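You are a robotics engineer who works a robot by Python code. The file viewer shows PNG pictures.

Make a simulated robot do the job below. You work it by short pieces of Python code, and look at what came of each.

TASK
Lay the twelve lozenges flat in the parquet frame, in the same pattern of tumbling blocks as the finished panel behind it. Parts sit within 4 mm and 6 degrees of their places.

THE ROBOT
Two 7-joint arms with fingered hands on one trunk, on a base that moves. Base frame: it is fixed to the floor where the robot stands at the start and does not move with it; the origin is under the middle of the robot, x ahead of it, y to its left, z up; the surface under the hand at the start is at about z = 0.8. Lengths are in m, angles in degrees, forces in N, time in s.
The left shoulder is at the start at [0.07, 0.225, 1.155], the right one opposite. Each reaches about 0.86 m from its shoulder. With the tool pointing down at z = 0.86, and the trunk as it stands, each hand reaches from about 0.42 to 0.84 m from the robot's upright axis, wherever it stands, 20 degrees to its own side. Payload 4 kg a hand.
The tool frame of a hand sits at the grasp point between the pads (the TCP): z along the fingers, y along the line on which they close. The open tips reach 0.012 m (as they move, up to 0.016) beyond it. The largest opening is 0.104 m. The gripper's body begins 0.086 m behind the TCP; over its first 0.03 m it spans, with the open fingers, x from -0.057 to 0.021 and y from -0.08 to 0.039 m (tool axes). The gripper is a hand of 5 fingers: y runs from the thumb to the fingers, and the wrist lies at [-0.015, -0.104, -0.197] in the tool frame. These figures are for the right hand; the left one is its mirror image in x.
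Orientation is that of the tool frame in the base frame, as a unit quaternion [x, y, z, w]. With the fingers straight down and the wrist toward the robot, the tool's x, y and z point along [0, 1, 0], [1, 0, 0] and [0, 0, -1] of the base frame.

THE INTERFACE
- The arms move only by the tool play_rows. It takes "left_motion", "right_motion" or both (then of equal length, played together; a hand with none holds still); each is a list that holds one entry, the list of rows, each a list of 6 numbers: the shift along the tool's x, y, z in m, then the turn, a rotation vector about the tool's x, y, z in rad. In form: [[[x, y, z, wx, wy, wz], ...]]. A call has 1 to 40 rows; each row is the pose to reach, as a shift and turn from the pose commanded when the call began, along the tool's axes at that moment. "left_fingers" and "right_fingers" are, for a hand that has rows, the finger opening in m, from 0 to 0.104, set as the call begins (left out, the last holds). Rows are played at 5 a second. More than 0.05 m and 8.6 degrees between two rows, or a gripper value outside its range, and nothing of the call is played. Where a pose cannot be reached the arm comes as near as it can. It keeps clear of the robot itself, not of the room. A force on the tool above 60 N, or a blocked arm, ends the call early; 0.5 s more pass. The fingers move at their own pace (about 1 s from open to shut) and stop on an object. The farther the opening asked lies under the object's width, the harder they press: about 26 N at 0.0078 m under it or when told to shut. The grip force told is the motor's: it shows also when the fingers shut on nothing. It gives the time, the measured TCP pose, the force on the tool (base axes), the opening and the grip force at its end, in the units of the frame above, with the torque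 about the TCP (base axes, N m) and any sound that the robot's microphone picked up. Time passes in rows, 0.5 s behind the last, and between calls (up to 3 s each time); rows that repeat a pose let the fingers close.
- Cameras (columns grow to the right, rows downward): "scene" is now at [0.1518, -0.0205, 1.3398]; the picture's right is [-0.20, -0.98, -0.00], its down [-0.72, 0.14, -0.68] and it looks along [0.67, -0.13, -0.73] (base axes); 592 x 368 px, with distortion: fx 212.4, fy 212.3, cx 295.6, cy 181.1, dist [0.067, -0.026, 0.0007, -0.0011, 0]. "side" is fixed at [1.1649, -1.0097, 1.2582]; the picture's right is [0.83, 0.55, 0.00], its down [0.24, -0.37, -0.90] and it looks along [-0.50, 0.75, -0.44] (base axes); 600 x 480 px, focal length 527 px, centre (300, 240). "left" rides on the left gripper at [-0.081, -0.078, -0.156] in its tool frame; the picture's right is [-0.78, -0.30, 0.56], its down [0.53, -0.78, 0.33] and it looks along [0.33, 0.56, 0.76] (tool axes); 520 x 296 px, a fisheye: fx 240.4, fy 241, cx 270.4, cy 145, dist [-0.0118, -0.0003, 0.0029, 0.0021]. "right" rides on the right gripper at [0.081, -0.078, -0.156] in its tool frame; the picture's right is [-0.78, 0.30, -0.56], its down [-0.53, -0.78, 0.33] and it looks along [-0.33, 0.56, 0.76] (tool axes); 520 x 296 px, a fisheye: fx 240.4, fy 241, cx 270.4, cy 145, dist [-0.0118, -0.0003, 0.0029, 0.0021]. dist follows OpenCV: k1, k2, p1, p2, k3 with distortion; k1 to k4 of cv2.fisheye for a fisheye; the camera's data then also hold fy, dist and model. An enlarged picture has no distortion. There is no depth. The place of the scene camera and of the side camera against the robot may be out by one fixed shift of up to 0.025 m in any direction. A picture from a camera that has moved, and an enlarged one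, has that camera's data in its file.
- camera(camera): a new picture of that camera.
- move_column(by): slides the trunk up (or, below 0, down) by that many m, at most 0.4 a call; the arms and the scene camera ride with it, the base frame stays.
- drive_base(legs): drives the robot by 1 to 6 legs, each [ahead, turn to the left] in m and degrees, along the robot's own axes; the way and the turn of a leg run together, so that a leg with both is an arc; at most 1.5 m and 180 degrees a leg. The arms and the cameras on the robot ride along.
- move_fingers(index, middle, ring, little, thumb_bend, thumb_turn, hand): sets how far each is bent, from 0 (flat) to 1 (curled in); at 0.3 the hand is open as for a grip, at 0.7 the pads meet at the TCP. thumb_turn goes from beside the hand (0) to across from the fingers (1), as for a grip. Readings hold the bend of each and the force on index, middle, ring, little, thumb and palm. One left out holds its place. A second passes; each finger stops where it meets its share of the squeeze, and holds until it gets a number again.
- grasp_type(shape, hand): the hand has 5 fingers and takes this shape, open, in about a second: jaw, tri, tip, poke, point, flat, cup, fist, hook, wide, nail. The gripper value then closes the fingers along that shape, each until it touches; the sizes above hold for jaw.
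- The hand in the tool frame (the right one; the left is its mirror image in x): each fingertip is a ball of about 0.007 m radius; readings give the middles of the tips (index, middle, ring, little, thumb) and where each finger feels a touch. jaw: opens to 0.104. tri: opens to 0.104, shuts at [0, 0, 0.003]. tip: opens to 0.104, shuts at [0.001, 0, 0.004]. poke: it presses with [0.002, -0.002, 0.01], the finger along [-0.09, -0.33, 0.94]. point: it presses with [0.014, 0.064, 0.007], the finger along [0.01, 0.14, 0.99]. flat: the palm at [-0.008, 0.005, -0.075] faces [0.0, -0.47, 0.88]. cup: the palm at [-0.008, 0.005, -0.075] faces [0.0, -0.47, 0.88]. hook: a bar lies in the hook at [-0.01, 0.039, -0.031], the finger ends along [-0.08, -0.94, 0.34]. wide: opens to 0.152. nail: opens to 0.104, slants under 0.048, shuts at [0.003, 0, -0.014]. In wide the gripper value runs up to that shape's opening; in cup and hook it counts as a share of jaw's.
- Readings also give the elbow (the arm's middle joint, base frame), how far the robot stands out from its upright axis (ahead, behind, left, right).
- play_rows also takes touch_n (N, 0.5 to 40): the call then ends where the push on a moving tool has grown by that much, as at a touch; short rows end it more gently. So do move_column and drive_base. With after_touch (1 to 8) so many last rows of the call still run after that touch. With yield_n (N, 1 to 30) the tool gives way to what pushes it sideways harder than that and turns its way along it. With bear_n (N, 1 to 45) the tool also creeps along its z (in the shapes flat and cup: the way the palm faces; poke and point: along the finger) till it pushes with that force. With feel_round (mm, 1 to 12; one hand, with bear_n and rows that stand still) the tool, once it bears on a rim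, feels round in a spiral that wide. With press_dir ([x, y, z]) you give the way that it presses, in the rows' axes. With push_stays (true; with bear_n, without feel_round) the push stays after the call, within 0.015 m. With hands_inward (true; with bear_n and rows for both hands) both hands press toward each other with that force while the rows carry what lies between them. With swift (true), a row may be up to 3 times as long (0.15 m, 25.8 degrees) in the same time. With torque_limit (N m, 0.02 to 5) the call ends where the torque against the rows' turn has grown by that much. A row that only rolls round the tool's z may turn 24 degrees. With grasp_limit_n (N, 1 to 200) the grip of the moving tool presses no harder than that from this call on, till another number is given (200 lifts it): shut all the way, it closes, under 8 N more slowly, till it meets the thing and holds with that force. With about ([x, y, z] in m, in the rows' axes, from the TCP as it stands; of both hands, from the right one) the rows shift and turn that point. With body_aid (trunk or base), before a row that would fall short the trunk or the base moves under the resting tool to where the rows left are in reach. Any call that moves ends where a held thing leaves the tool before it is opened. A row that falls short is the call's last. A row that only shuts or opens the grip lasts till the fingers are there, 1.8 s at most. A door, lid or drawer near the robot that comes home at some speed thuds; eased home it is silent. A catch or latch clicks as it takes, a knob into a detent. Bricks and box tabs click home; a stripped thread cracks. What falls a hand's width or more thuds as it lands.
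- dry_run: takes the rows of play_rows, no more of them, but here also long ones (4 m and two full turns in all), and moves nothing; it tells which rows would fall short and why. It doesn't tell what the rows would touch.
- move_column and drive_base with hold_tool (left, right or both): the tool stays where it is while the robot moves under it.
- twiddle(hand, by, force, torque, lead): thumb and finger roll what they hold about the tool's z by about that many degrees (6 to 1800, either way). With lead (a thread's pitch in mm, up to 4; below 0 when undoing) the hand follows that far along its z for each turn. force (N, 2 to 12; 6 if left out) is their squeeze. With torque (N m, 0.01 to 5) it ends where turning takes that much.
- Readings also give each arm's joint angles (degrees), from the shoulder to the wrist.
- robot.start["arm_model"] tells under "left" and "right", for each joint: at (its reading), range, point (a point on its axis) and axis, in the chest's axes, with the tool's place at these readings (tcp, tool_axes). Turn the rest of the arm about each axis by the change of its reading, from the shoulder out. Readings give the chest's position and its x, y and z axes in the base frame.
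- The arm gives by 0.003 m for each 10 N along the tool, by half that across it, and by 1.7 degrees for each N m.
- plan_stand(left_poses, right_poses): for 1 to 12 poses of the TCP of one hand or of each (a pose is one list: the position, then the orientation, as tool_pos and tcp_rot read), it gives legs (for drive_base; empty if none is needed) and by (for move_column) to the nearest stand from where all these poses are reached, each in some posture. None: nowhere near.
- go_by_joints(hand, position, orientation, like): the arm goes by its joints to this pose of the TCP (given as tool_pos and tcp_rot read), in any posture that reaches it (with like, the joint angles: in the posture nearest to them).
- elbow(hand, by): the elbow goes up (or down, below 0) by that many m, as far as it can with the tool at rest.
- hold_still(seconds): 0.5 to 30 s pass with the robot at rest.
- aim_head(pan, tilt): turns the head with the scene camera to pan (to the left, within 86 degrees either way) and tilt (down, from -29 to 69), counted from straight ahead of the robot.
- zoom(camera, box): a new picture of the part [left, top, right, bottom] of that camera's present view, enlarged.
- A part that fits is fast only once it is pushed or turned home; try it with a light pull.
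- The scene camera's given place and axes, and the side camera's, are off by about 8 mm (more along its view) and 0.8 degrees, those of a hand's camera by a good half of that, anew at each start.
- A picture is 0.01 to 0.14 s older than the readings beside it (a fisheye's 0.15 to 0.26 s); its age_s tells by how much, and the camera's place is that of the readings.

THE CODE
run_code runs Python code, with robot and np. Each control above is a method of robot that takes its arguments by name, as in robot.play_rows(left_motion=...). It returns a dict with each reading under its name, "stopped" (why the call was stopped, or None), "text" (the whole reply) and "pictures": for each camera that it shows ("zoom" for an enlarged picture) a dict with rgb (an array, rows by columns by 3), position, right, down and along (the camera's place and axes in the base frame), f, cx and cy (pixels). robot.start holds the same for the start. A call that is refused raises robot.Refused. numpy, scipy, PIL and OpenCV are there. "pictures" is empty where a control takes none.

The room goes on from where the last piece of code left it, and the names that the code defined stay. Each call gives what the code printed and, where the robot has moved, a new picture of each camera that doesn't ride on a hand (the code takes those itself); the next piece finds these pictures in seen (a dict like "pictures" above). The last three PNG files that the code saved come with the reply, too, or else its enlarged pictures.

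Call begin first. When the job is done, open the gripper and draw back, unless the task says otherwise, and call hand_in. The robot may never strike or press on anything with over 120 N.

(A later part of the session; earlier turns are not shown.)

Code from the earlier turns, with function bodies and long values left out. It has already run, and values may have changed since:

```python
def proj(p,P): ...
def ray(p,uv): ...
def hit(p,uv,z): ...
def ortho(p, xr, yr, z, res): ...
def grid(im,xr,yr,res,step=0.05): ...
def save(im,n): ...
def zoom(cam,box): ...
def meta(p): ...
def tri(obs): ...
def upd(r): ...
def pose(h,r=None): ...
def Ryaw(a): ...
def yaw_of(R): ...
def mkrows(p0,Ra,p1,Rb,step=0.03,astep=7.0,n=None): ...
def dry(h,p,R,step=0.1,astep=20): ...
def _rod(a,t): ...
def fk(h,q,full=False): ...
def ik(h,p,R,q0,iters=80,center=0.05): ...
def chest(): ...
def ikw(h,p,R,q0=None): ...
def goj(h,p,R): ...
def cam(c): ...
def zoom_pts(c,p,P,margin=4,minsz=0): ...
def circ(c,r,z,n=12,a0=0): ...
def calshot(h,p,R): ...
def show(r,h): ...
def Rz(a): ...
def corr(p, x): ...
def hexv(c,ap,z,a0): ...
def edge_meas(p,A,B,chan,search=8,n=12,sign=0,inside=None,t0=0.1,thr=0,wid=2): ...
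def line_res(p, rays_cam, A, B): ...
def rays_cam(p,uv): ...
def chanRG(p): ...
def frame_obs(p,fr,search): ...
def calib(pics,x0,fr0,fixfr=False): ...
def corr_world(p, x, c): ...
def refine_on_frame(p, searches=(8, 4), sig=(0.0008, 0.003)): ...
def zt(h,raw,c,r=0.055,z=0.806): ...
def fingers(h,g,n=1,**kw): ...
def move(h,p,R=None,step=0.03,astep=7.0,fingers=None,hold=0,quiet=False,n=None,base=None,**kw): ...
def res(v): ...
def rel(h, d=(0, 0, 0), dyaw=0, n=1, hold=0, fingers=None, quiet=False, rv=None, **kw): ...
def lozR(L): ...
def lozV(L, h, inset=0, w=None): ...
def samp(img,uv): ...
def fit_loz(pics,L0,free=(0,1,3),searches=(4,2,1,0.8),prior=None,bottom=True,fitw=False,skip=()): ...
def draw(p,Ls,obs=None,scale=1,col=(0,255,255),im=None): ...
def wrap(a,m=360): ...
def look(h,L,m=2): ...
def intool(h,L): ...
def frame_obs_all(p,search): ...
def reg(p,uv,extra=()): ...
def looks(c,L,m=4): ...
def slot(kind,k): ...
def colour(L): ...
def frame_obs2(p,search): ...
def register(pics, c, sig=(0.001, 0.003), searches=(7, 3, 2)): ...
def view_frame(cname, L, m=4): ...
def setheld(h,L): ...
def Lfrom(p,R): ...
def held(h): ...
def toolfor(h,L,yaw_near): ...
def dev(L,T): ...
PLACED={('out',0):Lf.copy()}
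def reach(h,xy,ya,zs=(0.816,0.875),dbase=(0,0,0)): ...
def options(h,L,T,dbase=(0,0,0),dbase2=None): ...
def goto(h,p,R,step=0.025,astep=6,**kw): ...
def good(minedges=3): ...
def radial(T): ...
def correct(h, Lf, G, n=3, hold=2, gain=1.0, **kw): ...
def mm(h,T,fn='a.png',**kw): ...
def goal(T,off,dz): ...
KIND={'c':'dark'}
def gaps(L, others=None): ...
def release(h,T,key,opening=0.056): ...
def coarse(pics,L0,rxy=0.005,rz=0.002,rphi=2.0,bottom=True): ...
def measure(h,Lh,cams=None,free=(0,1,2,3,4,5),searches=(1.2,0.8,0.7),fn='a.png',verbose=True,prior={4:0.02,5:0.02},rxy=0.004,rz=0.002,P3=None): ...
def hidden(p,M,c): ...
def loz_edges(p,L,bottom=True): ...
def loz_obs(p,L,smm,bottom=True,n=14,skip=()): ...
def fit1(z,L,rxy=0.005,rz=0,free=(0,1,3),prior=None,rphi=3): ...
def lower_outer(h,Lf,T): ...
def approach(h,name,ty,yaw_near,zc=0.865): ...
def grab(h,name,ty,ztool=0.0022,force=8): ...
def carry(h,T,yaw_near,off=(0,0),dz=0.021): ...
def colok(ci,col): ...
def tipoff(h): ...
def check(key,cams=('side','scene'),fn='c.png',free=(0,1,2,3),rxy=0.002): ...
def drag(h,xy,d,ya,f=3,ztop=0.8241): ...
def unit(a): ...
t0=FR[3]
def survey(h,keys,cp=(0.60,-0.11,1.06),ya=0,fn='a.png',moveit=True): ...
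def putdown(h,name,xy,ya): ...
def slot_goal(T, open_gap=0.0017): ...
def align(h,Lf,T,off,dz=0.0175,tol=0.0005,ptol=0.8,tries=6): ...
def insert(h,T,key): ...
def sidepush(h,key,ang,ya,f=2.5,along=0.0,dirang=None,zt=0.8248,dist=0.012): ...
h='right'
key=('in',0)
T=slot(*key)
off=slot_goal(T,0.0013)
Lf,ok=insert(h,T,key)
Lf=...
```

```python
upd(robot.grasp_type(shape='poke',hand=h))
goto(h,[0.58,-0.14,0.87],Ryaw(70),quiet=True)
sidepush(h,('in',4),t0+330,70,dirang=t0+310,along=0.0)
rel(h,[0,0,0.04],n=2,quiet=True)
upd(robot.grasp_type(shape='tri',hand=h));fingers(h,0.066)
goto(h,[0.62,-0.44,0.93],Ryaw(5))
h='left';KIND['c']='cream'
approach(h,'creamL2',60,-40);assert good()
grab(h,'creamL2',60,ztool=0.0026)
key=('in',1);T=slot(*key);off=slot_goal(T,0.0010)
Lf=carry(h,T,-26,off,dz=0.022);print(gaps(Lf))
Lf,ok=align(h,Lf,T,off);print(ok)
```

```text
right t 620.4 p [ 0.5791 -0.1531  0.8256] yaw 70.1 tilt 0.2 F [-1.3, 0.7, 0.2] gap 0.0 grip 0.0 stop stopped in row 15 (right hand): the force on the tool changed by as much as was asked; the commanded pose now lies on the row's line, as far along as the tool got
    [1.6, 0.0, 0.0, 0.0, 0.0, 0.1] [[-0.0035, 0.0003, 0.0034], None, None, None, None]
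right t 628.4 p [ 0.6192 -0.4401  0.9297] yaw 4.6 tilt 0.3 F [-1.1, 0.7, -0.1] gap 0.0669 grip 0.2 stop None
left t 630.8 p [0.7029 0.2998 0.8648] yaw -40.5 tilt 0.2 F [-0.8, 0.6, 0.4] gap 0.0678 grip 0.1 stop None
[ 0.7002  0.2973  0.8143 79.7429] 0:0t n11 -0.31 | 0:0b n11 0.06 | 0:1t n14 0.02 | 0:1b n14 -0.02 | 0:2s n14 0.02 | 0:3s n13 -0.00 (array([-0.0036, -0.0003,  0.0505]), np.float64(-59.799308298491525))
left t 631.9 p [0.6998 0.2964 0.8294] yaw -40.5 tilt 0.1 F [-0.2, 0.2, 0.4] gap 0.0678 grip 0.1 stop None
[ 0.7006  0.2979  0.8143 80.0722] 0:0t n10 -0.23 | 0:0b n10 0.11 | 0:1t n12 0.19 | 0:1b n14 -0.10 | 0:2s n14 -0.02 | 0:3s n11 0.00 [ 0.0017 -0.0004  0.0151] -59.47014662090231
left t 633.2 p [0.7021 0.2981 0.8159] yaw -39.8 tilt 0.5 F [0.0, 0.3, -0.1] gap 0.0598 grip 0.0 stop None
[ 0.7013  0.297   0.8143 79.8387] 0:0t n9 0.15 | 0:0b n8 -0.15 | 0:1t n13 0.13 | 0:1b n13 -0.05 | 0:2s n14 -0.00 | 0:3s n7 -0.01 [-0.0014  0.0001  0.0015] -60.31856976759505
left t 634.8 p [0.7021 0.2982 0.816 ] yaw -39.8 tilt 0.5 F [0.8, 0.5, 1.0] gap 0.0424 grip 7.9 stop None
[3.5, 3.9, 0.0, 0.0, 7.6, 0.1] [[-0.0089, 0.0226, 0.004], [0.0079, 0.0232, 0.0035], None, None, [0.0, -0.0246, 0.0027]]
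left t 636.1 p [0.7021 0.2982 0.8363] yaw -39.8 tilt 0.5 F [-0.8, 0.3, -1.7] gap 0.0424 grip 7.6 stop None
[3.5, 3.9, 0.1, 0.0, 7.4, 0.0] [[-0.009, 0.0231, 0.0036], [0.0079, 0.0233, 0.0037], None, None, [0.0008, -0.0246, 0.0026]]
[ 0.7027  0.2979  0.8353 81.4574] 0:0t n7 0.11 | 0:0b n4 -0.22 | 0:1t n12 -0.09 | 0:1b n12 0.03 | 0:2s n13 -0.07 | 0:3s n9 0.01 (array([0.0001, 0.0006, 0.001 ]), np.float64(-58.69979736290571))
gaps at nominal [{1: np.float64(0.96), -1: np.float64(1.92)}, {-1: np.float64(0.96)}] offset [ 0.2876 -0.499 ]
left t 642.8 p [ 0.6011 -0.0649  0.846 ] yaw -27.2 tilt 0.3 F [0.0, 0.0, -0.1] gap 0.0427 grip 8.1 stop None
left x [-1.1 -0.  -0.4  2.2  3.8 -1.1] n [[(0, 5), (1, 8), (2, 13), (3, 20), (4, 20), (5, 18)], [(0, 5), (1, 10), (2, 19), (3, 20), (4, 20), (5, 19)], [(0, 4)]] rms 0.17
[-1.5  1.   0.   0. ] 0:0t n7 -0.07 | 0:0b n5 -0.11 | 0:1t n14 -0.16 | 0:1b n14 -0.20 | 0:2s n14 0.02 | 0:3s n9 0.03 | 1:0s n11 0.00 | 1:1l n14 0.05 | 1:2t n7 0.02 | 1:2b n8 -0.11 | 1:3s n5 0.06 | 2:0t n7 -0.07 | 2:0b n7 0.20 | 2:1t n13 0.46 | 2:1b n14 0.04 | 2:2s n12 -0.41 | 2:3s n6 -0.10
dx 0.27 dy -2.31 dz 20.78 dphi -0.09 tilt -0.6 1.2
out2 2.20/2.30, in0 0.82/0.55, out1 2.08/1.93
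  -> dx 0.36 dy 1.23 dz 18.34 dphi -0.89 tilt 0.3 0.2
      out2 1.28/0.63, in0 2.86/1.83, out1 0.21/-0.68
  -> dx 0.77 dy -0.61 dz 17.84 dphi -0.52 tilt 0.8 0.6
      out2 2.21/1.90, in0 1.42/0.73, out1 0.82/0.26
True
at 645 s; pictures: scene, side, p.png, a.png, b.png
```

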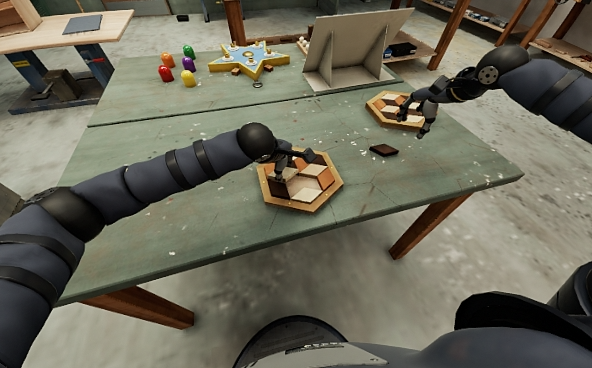

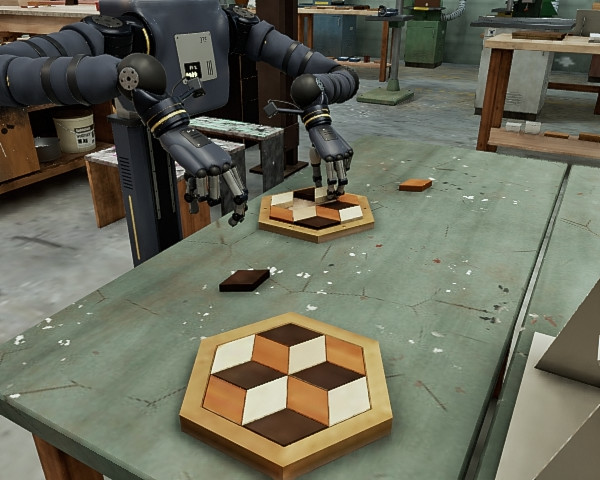

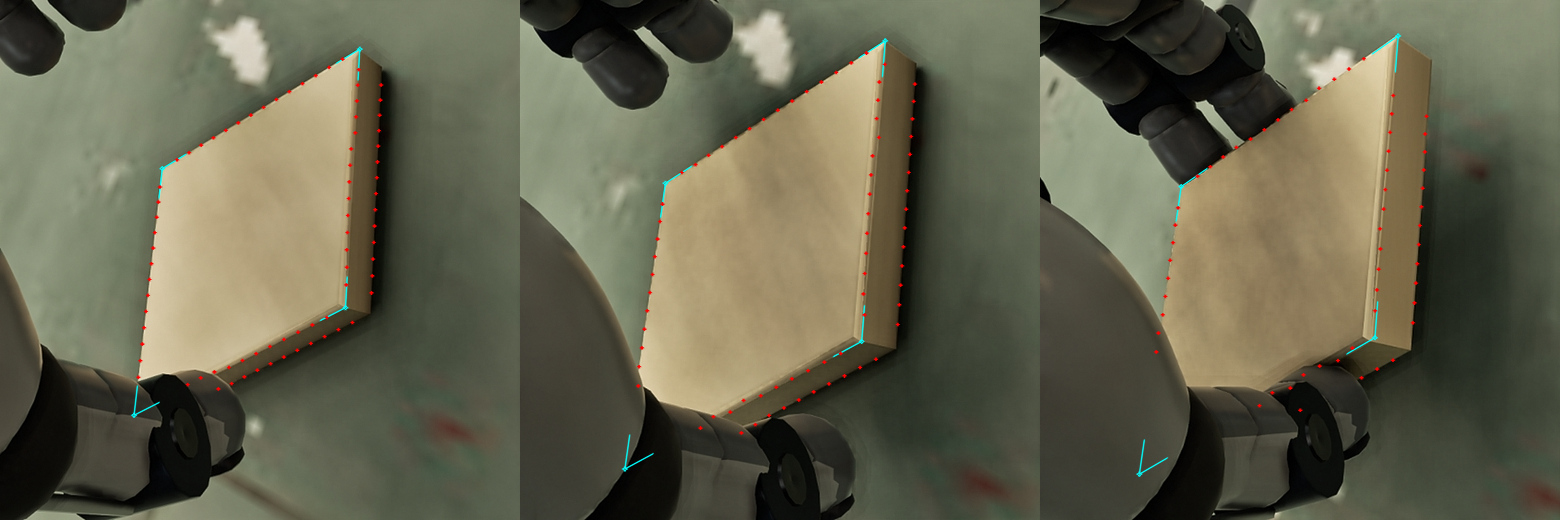

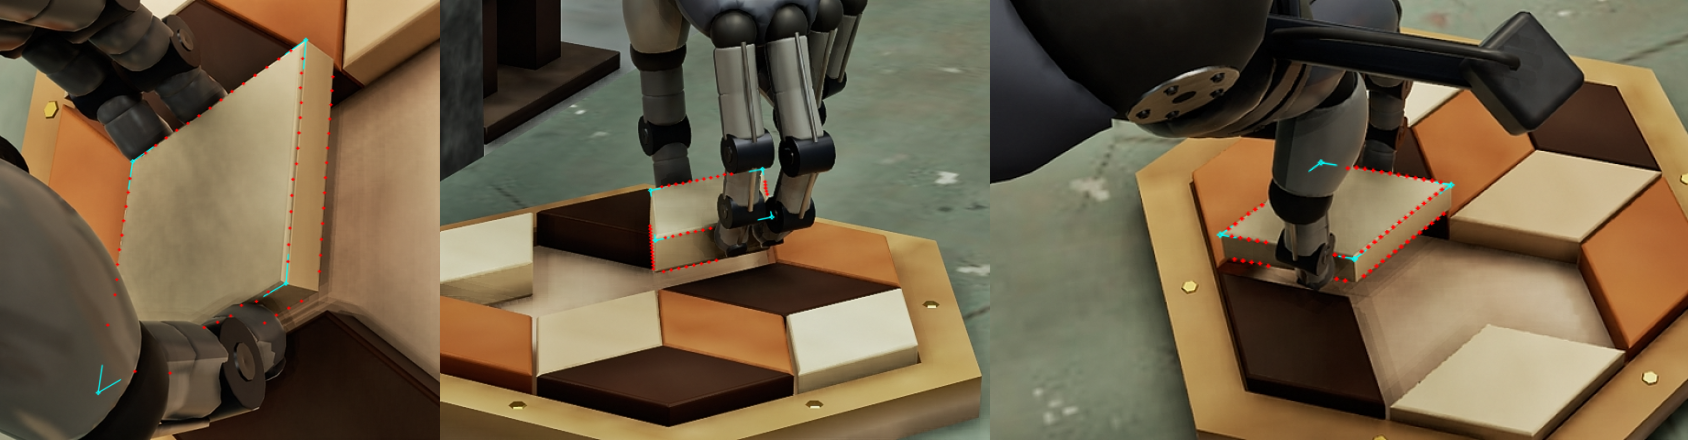

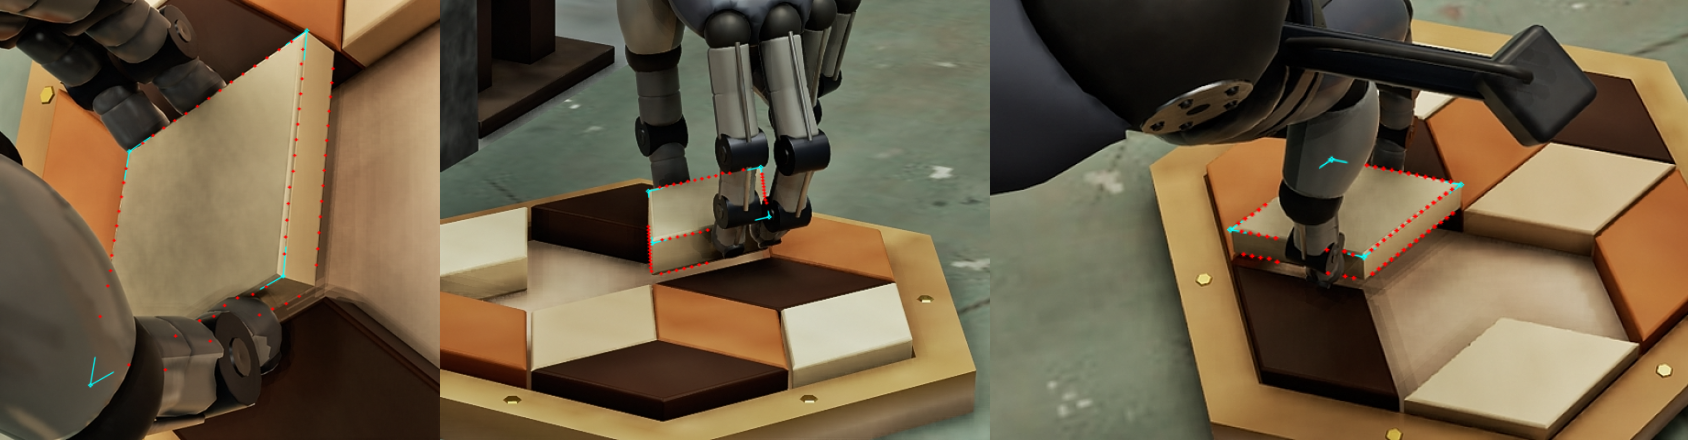

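```python
rel(h,[-0.0006,0,0],0.3,n=1,quiet=True)
Lf,ok=insert(h,T,key)
if ok: Lf=release(h,T,key)
```

```text
left t 647.4 p [ 0.6007 -0.0634  0.8374] yaw -26.7 tilt 1.2 F [-0.4, -0.5, 0.5] gap 0.0422 grip 7.9 stop stopped in row 9 (left hand): the force on the tool changed by as much as was asked; the commanded pose now lies on the row's line, as far along as the tool got
[3.3, 3.9, 0.1, 0.0, 7.9, 0.0] [0.01, 0.02, 0.0]
  -> dx 0.34 dy -0.56 dz 12.23 dphi 0.24 tilt 0.9 1.0
out2 1.25/1.67, in0 1.29/1.33, out1 0.97/1.14
corner depth under the neighbours (mm) [1.8 2.1 3.3 3. ]
left t 649.3 p [ 0.6002 -0.061   0.8379] yaw -26.7 tilt 1.2 F [-0.4, 0.2, 1.0] gap 0.0584 grip 0.1 stop None
left x [-0.1 -1.6 -7.1 -1.6  1.7 -0.9] n [[(0, 5), (1, 8), (2, 15), (3, 20), (4, 20), (5, 19)], [(0, 5), (1, 10), (2, 19), (3, 20), (4, 20), (5, 20)], []] rms 0.18
[ 0.5 -0.5  0.5  2. ] 0:0t n7 0.22 | 0:1t n14 -0.07 | 0:1b n14 -0.15 | 0:2s n14 0.11 | 0:3s n11 0.16 | 1:0s n14 -0.02 | 1:1t n14 0.23 | 1:2t n14 -0.01 | 1:3s n14 -0.06 | 2:0t n14 -0.01 | 2:1t n14 -0.06 | 2:1b n14 0.17 | 2:2s n14 -0.36 | 2:3s n5 -0.09
RESULT ('in', 1) dx 0.65 dy -0.23 dz 0.05 dphi 1.78 tilt -0.0 0.7 out2 0.30/2.18, in0 0.06/1.56, out1 0.16/1.80
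at 650 s; pictures: scene, side, b.png, c.png
```

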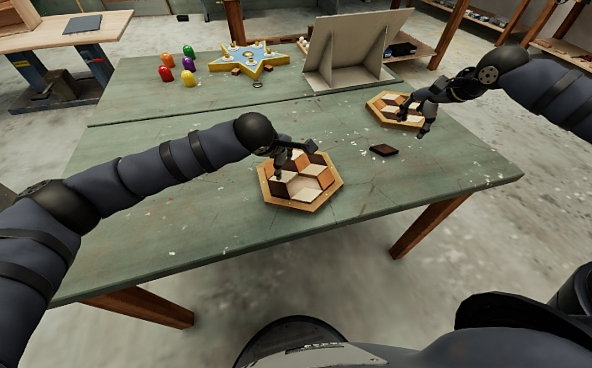

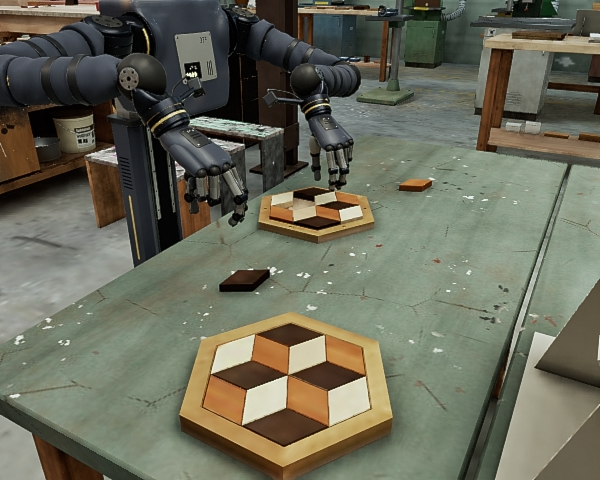

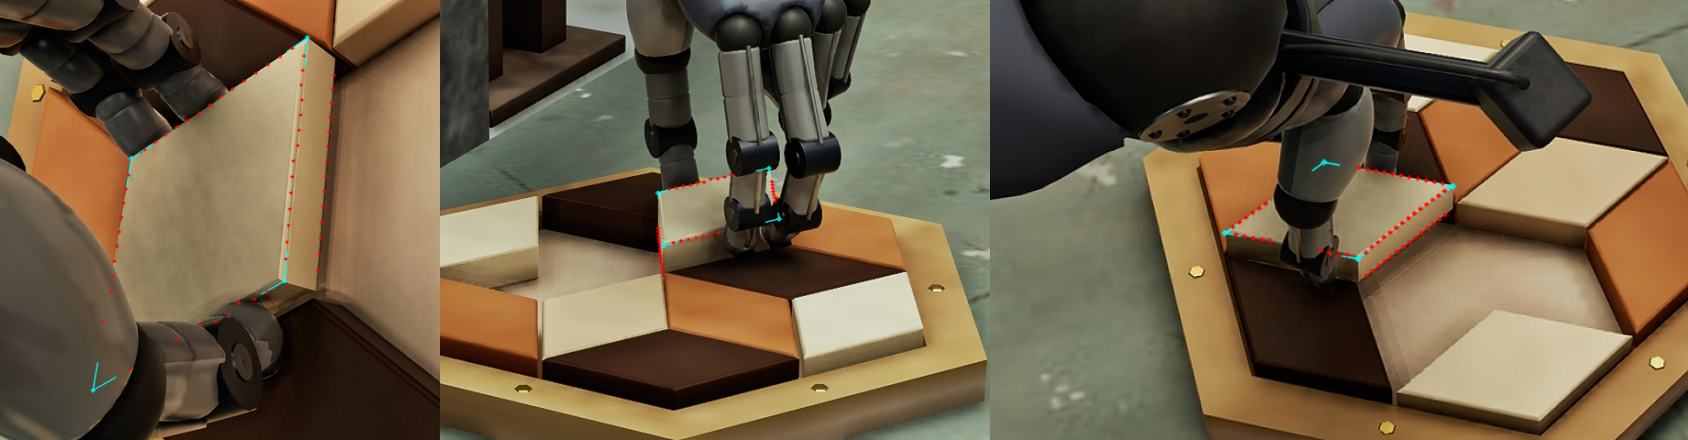

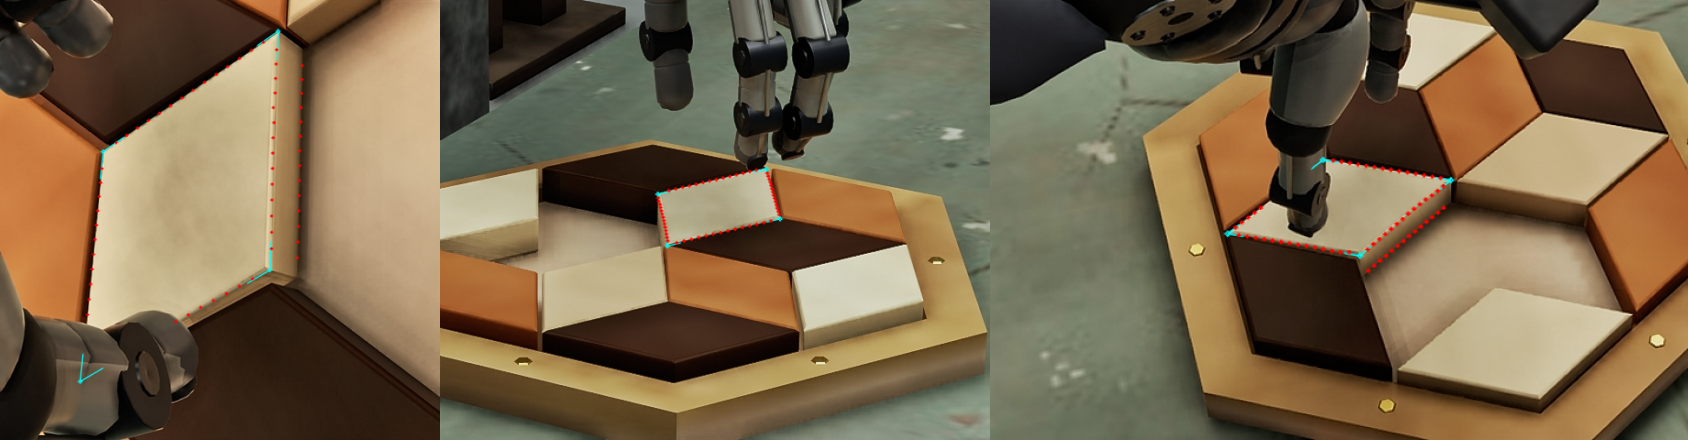

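```python
rel(h,[0,0,0.015],n=2,quiet=True)
upd(robot.grasp_type(shape='poke',hand=h))
sidepush(h,('in',1),t0+30,-62,dirang=t0+55,along=0.0)
rel(h,[0,0,0.03],n=2,quiet=True)
upd(robot.grasp_type(shape='tri',hand=h));fingers(h,0.066)
PLACED[('in',1)]=slot('in',1)+[0.001,0.0005,0,0,0,0];PLACED[('in',4)]=slot('in',4)+[0.0,-0.002,0,0,0,0]
survey(h,[('in',4),('in',5),('in',0),('in',1),('out',2),('out',3),('out',4)],cp=(0.56,-0.13,1.06),ya=-10)
```

```text
left t 659.1 p [ 0.5749 -0.0722  0.8255] yaw -61.9 tilt 0.3 F [-1.5, -0.8, 0.0] gap 0.0 grip 0.0 stop stopped in row 13 (left hand): the force on the tool changed by as much as was asked; the commanded pose now lies on the row's line, as far along as the tool got
    [1.6, 0.1, 0.0, 0.0, 0.0, 0.1] [[0.0027, -0.0008, 0.0035], None, None, None, None]
left t 667.1 p [ 0.6526 -0.0653  0.9038] yaw -9.8 tilt 0.2 F [-0.1, 0.0, 0.8] gap 0.0663 grip 0.1 stop None
('in', 4) dx 0.81 dy -0.76 dz 0.00 dphi -0.03 tilt 0.0 0.0 out4 1.48/1.62, out5 0.12/-0.07, in5 -0.57/-0.38
('in', 5) dx -0.59 dy -0.73 dz 0.19 dphi -0.23 tilt 0.0 0.0 in4 -0.38/-0.56, out5 0.43/0.06, out0 2.18/1.88, in0 -0.04/-0.94
('in', 0) dx 0.56 dy -1.54 dz 0.32 dphi 0.72 tilt 0.0 0.0 out1 1.78/2.40, in1 0.82/1.26, in5 -0.92/-0.02, out0 -0.22/0.37
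('in', 1) dx 1.15 dy 0.38 dz 0.22 dphi 0.25 tilt 0.0 0.0 out2 1.61/1.98, in0 1.24/0.80, out1 -0.23/-0.05
('out', 2) dx -0.19 dy 0.53 dz 0.02 dphi -0.14 tilt 0.0 0.0 wall1 -0.14/-0.27, wall2 -0.06/-0.19, in1 1.98/1.62
('out', 3) dx -0.59 dy 0.26 dz -0.02 dphi -0.01 tilt 0.0 0.0 wall2 -0.33/-0.33, wall3 -0.03/-0.04
('out', 4) dx -0.42 dy -0.52 dz 0.09 dphi -0.18 tilt 0.0 0.0 wall3 -0.20/-0.37, wall4 -0.13/-0.30, in4 1.62/1.48
at 667 s; pictures: scene, side, a.png
```

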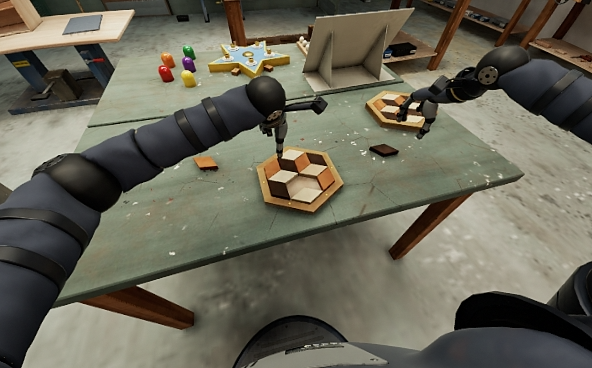

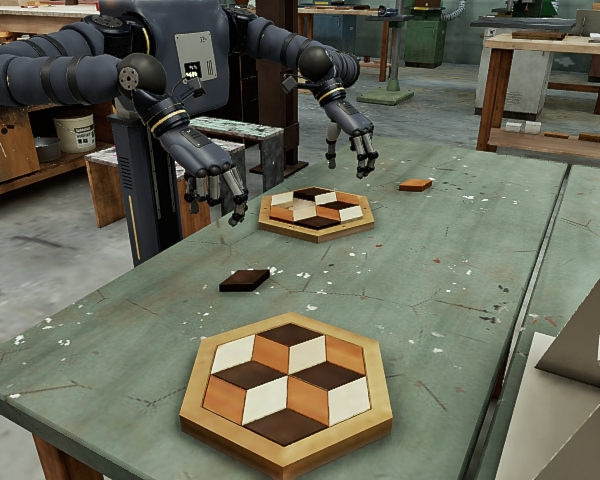

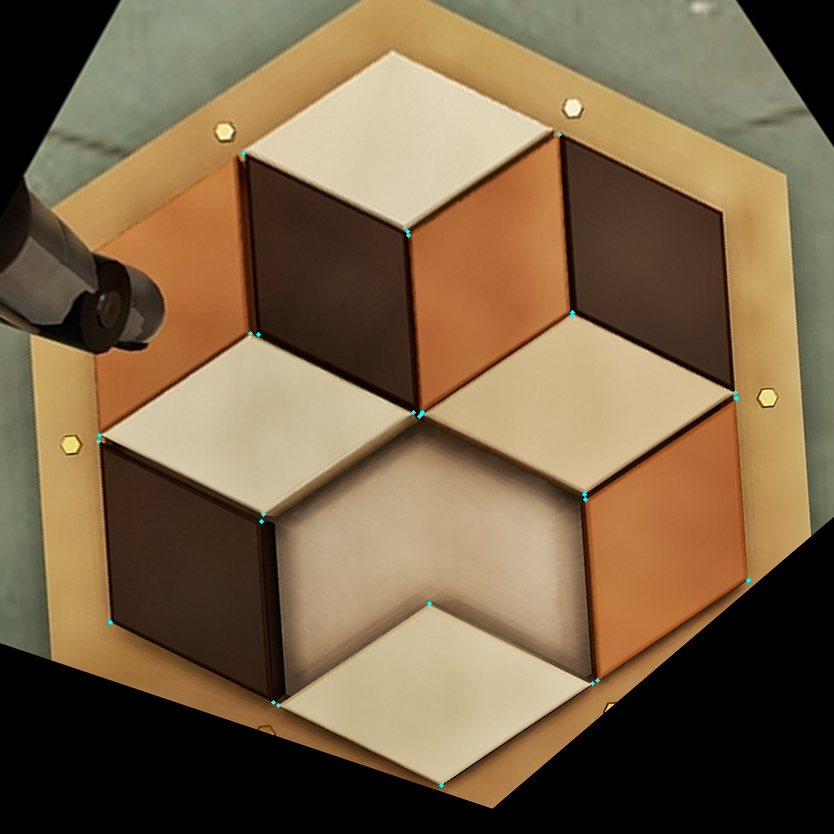

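```python
KIND['c']='orange'
approach(h,'orangeL1',120,-6);assert good()
grab(h,'orangeL1',120,ztool=0.0026)
key=('in',2);T=slot(*key);off=slot_goal(T,0.0011)
Lf=carry(h,T,-86,off,dz=0.022);print(gaps(Lf))
Lf,ok=align(h,Lf,T,off);print(ok)
```

```text
left t 670.4 p [0.7166 0.165  0.8661] yaw -5.6 tilt 0.3 F [0.6, -0.6, -0.2] gap 0.0692 grip 0.1 stop None
[ 0.7217  0.1711  0.8143 53.7865] 0:0s n14 0.06 | 0:1t n14 -0.24 | 0:1b n14 0.00 | 0:2l n14 0.31 | 0:3s n14 -0.16 (array([0.0065, 0.0047, 0.0518]), np.float64(59.37769448276188))
left t 671.5 p [0.7216 0.1708 0.8286] yaw -6.3 tilt 0.2 F [0.0, -0.9, 0.9] gap 0.0692 grip 0.1 stop None
[ 0.7213  0.1703  0.8126 54.1191] 0:0s n14 0.07 | 0:1t n14 -0.30 | 0:1b n14 -0.02 | 0:2l n14 0.12 | 0:3s n14 -0.05 [-0.0005 -0.0003  0.016 ] 60.44257875612823
left t 672.8 p [0.7226 0.1723 0.8148] yaw -5.7 tilt 0.3 F [-0.1, -0.1, 0.8] gap 0.0614 grip 0.1 stop None
[ 0.7213  0.1705  0.8133 53.7113] 0:0s n11 0.07 | 0:1t n13 -0.20 | 0:1b n14 -0.02 | 0:2l n14 0.14 | 0:3s n14 -0.10 [-0.002  -0.0011  0.0015] 59.38735736472859
left t 674.5 p [0.7225 0.1722 0.8149] yaw -5.7 tilt 0.3 F [0.1, -0.4, -0.1] gap 0.0414 grip 8.5 stop None
[3.8, 3.9, 0.0, 0.0, 7.7, 0.0] [[-0.0076, 0.0215, 0.0041], [0.0077, 0.0218, 0.0043], None, None, [0.0002, -0.0248, 0.0028]]
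left t 675.8 p [0.7224 0.1709 0.8341] yaw -5.7 tilt 0.3 F [-0.5, -0.1, -0.2] gap 0.0415 grip 8.1 stop None
[3.9, 4.0, 0.0, 0.0, 7.8, 0.0] [[-0.0078, 0.0214, 0.0044], [0.0082, 0.022, 0.0051], None, None, [0.0007, -0.0239, 0.0035]]
[ 0.724   0.1717  0.8325 53.1397] 0:0s n14 -0.02 | 0:1t n14 0.20 | 0:1b n11 -0.10 | 0:2l n12 -0.02 | 0:3s n14 0.03 (array([0.001 , 0.0015, 0.0016]), np.float64(58.81576075892286))
gaps at nominal [{1: np.float64(0.97), -1: np.float64(1.85)}, {-1: np.float64(1.2)}] offset [0.4366 0.1337]
left t 681.6 p [ 0.5594 -0.0897  0.8463] yaw -85.2 tilt 0.4 F [-0.4, 0.6, -0.5] gap 0.0411 grip 7.5 stop None
left x [ 0.7  1.4 -0.   1.6 -4.1  0.5] n [[(0, 13), (2, 20), (3, 20), (4, 10)], [(0, 15), (1, 5), (2, 20), (3, 20), (4, 10)], []] rms 0.19
[-2.5  3.5  0.5  2. ] 0:0s n13 0.01 | 0:1t n13 -0.01 | 0:1b n13 -0.09 | 0:2l n10 -0.01 | 0:3s n14 0.06 | 1:0s n14 -0.04 | 1:1s n9 -0.06 | 1:3t n7 0.23 | 1:3b n7 -0.34 | 2:0s n14 0.06 | 2:1t n14 0.08 | 2:1b n14 0.13 | 2:2t n14 0.17 | 2:2b n12 -0.45 | 2:3s n14 0.02
dx -2.76 dy 1.18 dz 21.68 dphi 1.11 tilt 0.1 0.6
in1 2.80/3.61, out2 -0.48/0.70, out3 -1.45/-0.39
  -> dx 1.17 dy 0.48 dz 18.62 dphi 0.01 tilt 0.4 -0.4
      in1 0.72/0.49, out2 0.73/0.87, out3 2.21/2.22
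  -> dx -0.11 dy 0.40 dz 17.59 dphi -0.22 tilt 0.3 -0.8
      in1 1.98/1.54, out2 0.78/0.71, out3 1.26/1.06
True
at 683 s; pictures: scene, side, p.png, a.png, b.png
```

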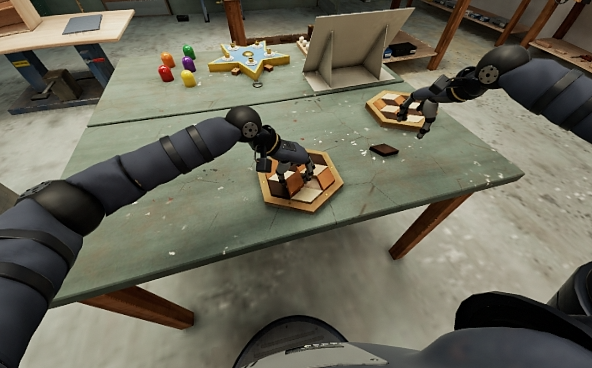

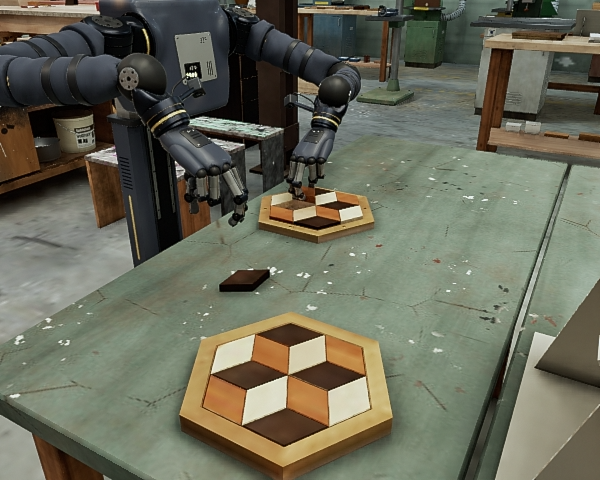

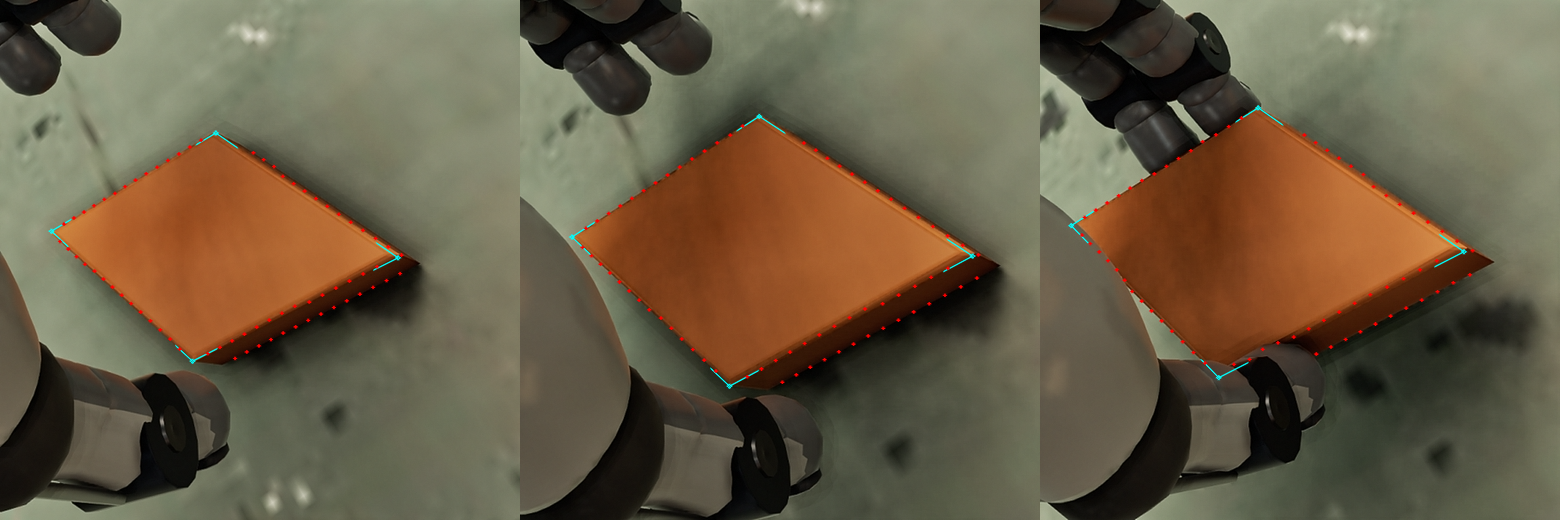

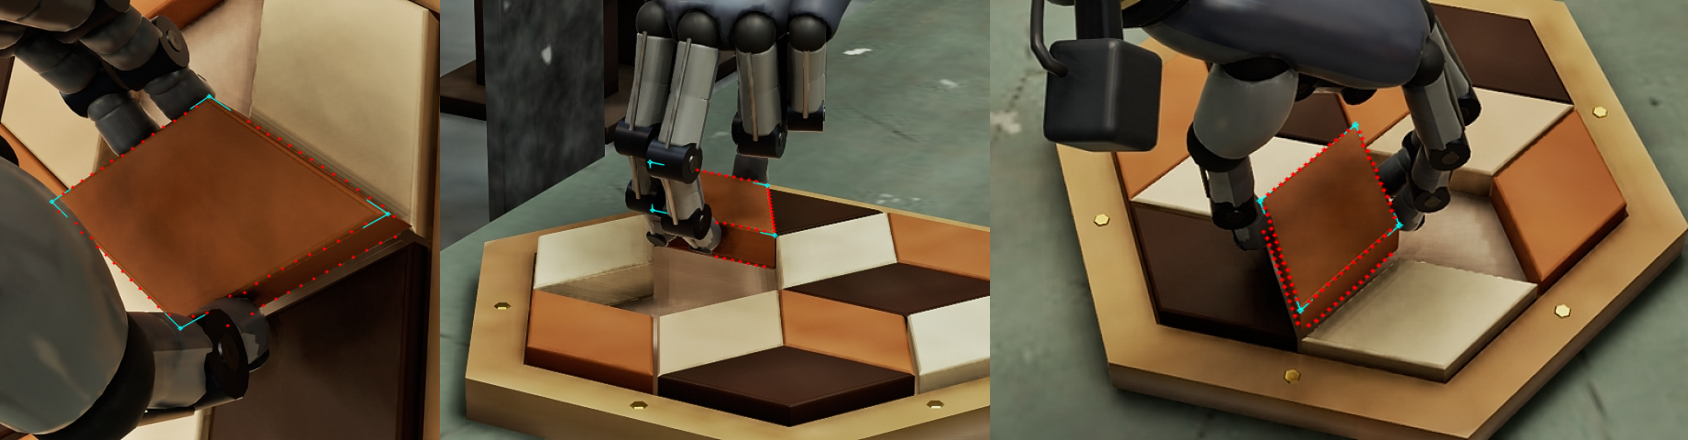

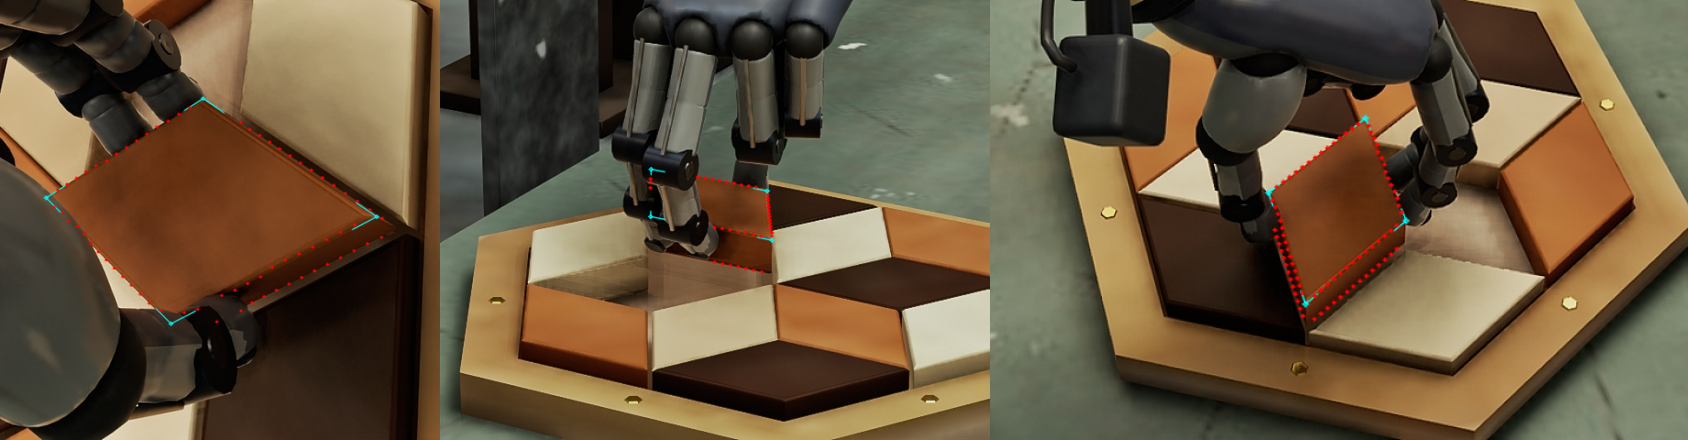

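```python
def release(h,T,key,opening=0.056):
    r=fingers(h,opening,n=3);show(r,h)
    rel(h,[0,0,0.03],n=4,hold=3,quiet=True)
    Lf=measure(h,T.copy(),free=(0,1,2,3,4,5),fn='c.png',prior={4:0.01,5:0.01});print('RESULT',key,dev(Lf,T),gaps(Lf));PLACED[key]=Lf.copy();return Lf
Lf,ok=insert(h,T,key)
if ok: Lf=release(h,T,key)
```

```text
left t 685.8 p [ 0.5627 -0.0901  0.8379] yaw -85.6 tilt 0.3 F [-0.2, 0.6, -0.5] gap 0.0418 grip 8.1 stop stopped in row 9 (left hand): the force on the tool changed by as much as was asked; the commanded pose now lies on the row's line, as far along as the tool got
[4.0, 4.0, 0.0, 0.0, 8.6, 0.0] [0.01, 0.03, 0.04]
  -> dx -0.39 dy 1.33 dz 12.43 dphi -0.36 tilt 0.6 -0.7
in1 1.79/1.21, out2 -0.13/-0.35, out3 1.65/1.31
corner depth under the neighbours (mm) [2.1 2.  2.7 2.8]
left t 687.7 p [ 0.5628 -0.0901  0.8377] yaw -85.6 tilt 0.3 F [0.2, 0.3, -0.1] gap 0.0557 grip 0.1 stop None
left x [-0.2  1.2 -0.8  2.8 -2.1  1.5] n [[(0, 14), (1, 3), (2, 20), (3, 20), (4, 8)], [(0, 18), (1, 10), (2, 20), (3, 20), (4, 8)], []] rms 0.20
[-0.5 -1.   0.  -1. ] 0:0t n14 -0.17 | 0:1s n14 0.22 | 0:2s n14 0.22 | 0:3t n14 -0.27 | 1:0s n12 -0.37 | 1:1t n14 0.05 | 1:2s n14 -0.23 | 1:3s n14 -0.00 | 2:0t n14 0.11 | 2:1s n14 -0.24 | 2:2s n14 -0.01 | 2:3t n14 0.36
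RESULT ('in', 2) dx 0.15 dy -1.27 dz 0.17 dphi -0.91 tilt 0.2 0.3 out3 1.03/0.18, in1 3.21/2.11, out2 2.64/1.90
at 689 s; pictures: scene, side, b.png, c.png
```

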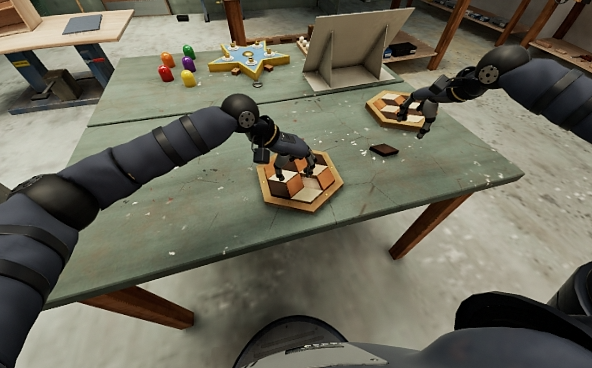

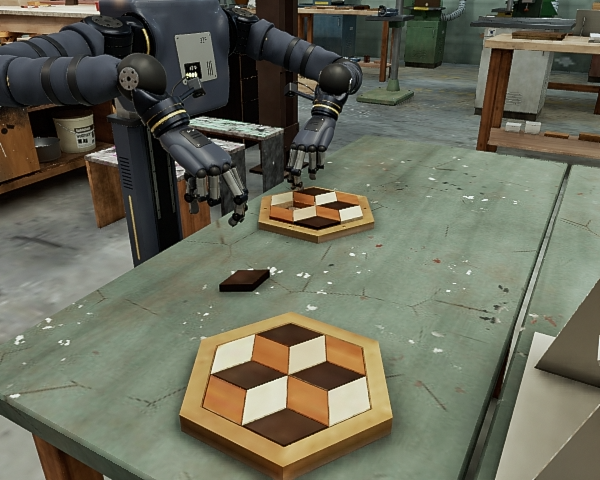

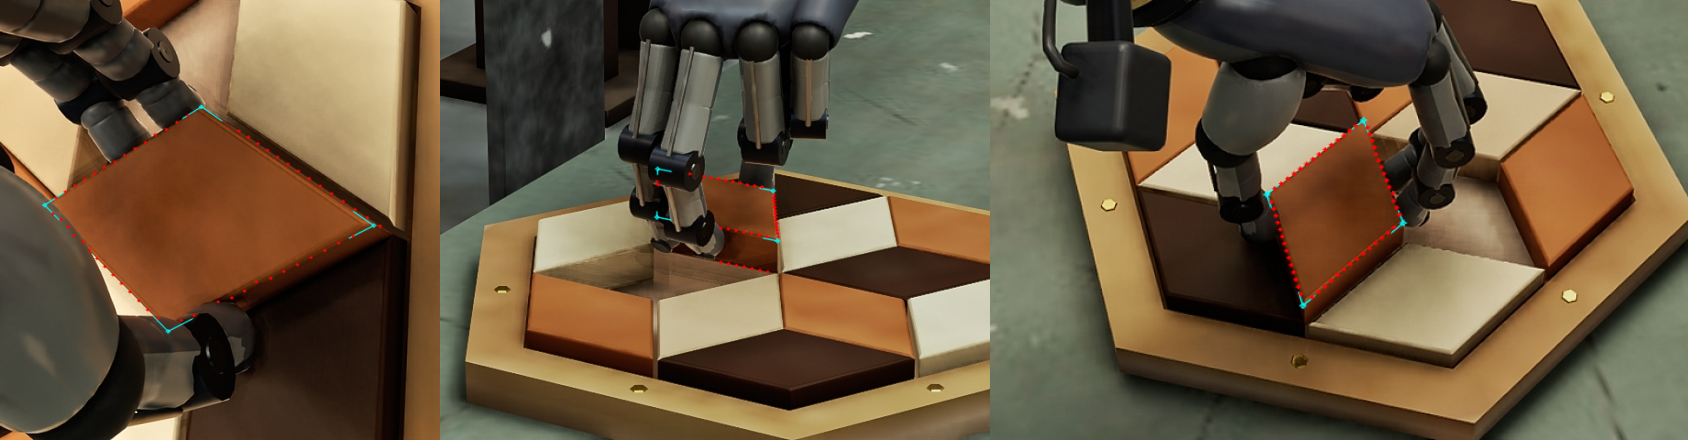

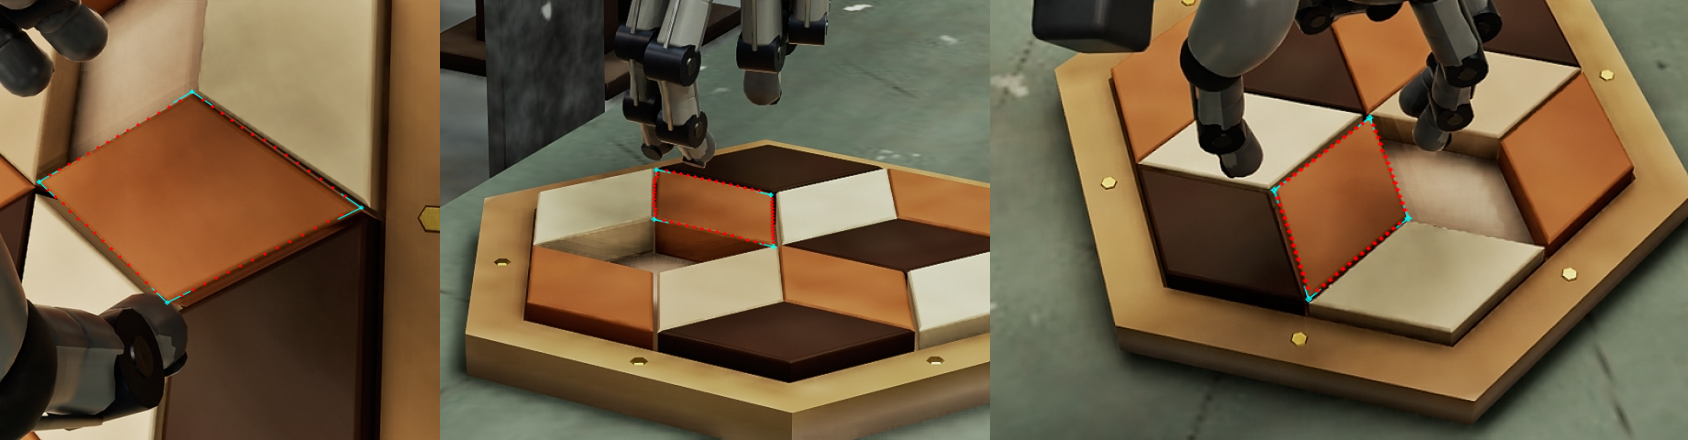

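```python
rel(h,[0,0,0.015],n=2,quiet=True)
upd(robot.grasp_type(shape='poke',hand=h))
sidepush(h,('in',2),t0+90,-25,dirang=t0+105,along=0.0)
rel(h,[0,0,0.03],n=2,quiet=True)
upd(robot.grasp_type(shape='tri',hand=h));fingers(h,0.066)
PLACED[('in',2)]=slot('in',2)+[0.0,0.001,0,0,0,0]
survey(h,[('in',4),('in',2),('in',1),('out',2),('out',3),('out',4)],cp=(0.56,-0.13,1.06),ya=-10)
key=('in',3);T=slot(*key);off=slot_goal(T)
```

```text
left t 699.4 p [ 0.5596 -0.1147  0.8251] yaw -25.4 tilt 0.4 F [0.8, -1.0, -0.7] gap 0.0001 grip 0.0 stop stopped in row 15 (left hand): the force on the tool changed by as much as was asked; the commanded pose now lies on the row's line, as far along as the tool got
    [1.8, 0.1, 0.0, 0.0, 0.0, 0.1] [[0.0029, -0.0016, 0.004], None, None, None, None]
left t 706.7 p [ 0.6492 -0.0631  0.9031] yaw -9.7 tilt 0.3 F [-0.4, -0.5, 0.3] gap 0.0683 grip 0.0 stop None
('in', 4) dx 0.73 dy -0.75 dz 0.12 dphi 0.02 tilt 0.0 0.0 out4 1.34/1.53, out5 0.17/0.02, in5 -0.52/-0.29
('in', 2) dx 1.18 dy 1.20 dz 0.25 dphi 0.95 tilt 0.0 0.0 out3 1.96/2.88, in1 -0.50/0.19, out2 -0.46/0.22
('in', 1) dx 1.06 dy 0.29 dz 0.20 dphi 0.22 tilt 0.0 0.0 out2 1.80/1.80, in2 0.18/-0.52, in0 1.31/0.83, out1 -0.11/0.04
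('out', 2) dx -0.30 dy 0.17 dz 0.13 dphi 0.22 tilt 0.0 0.0 wall1 -0.04/0.18, wall2 -0.09/0.12, in2 0.24/-0.45, in1 1.80/1.80
('out', 3) dx -0.60 dy 0.23 dz -0.00 dphi -0.02 tilt 0.0 0.0 wall2 -0.31/-0.33, wall3 -0.06/-0.08, in2 2.87/1.95
('out', 4) dx -0.34 dy -0.52 dz 0.06 dphi -0.18 tilt 0.0 0.0 wall3 -0.13/-0.30, wall4 -0.14/-0.32, in4 1.53/1.34
gaps at nominal [{1: np.float64(1.97), -1: np.float64(1.08)}, {1: np.float64(1.27), -1: np.float64(1.6)}] offset [0.4158 0.4729]
at 707 s; pictures: scene, side, a.png
```

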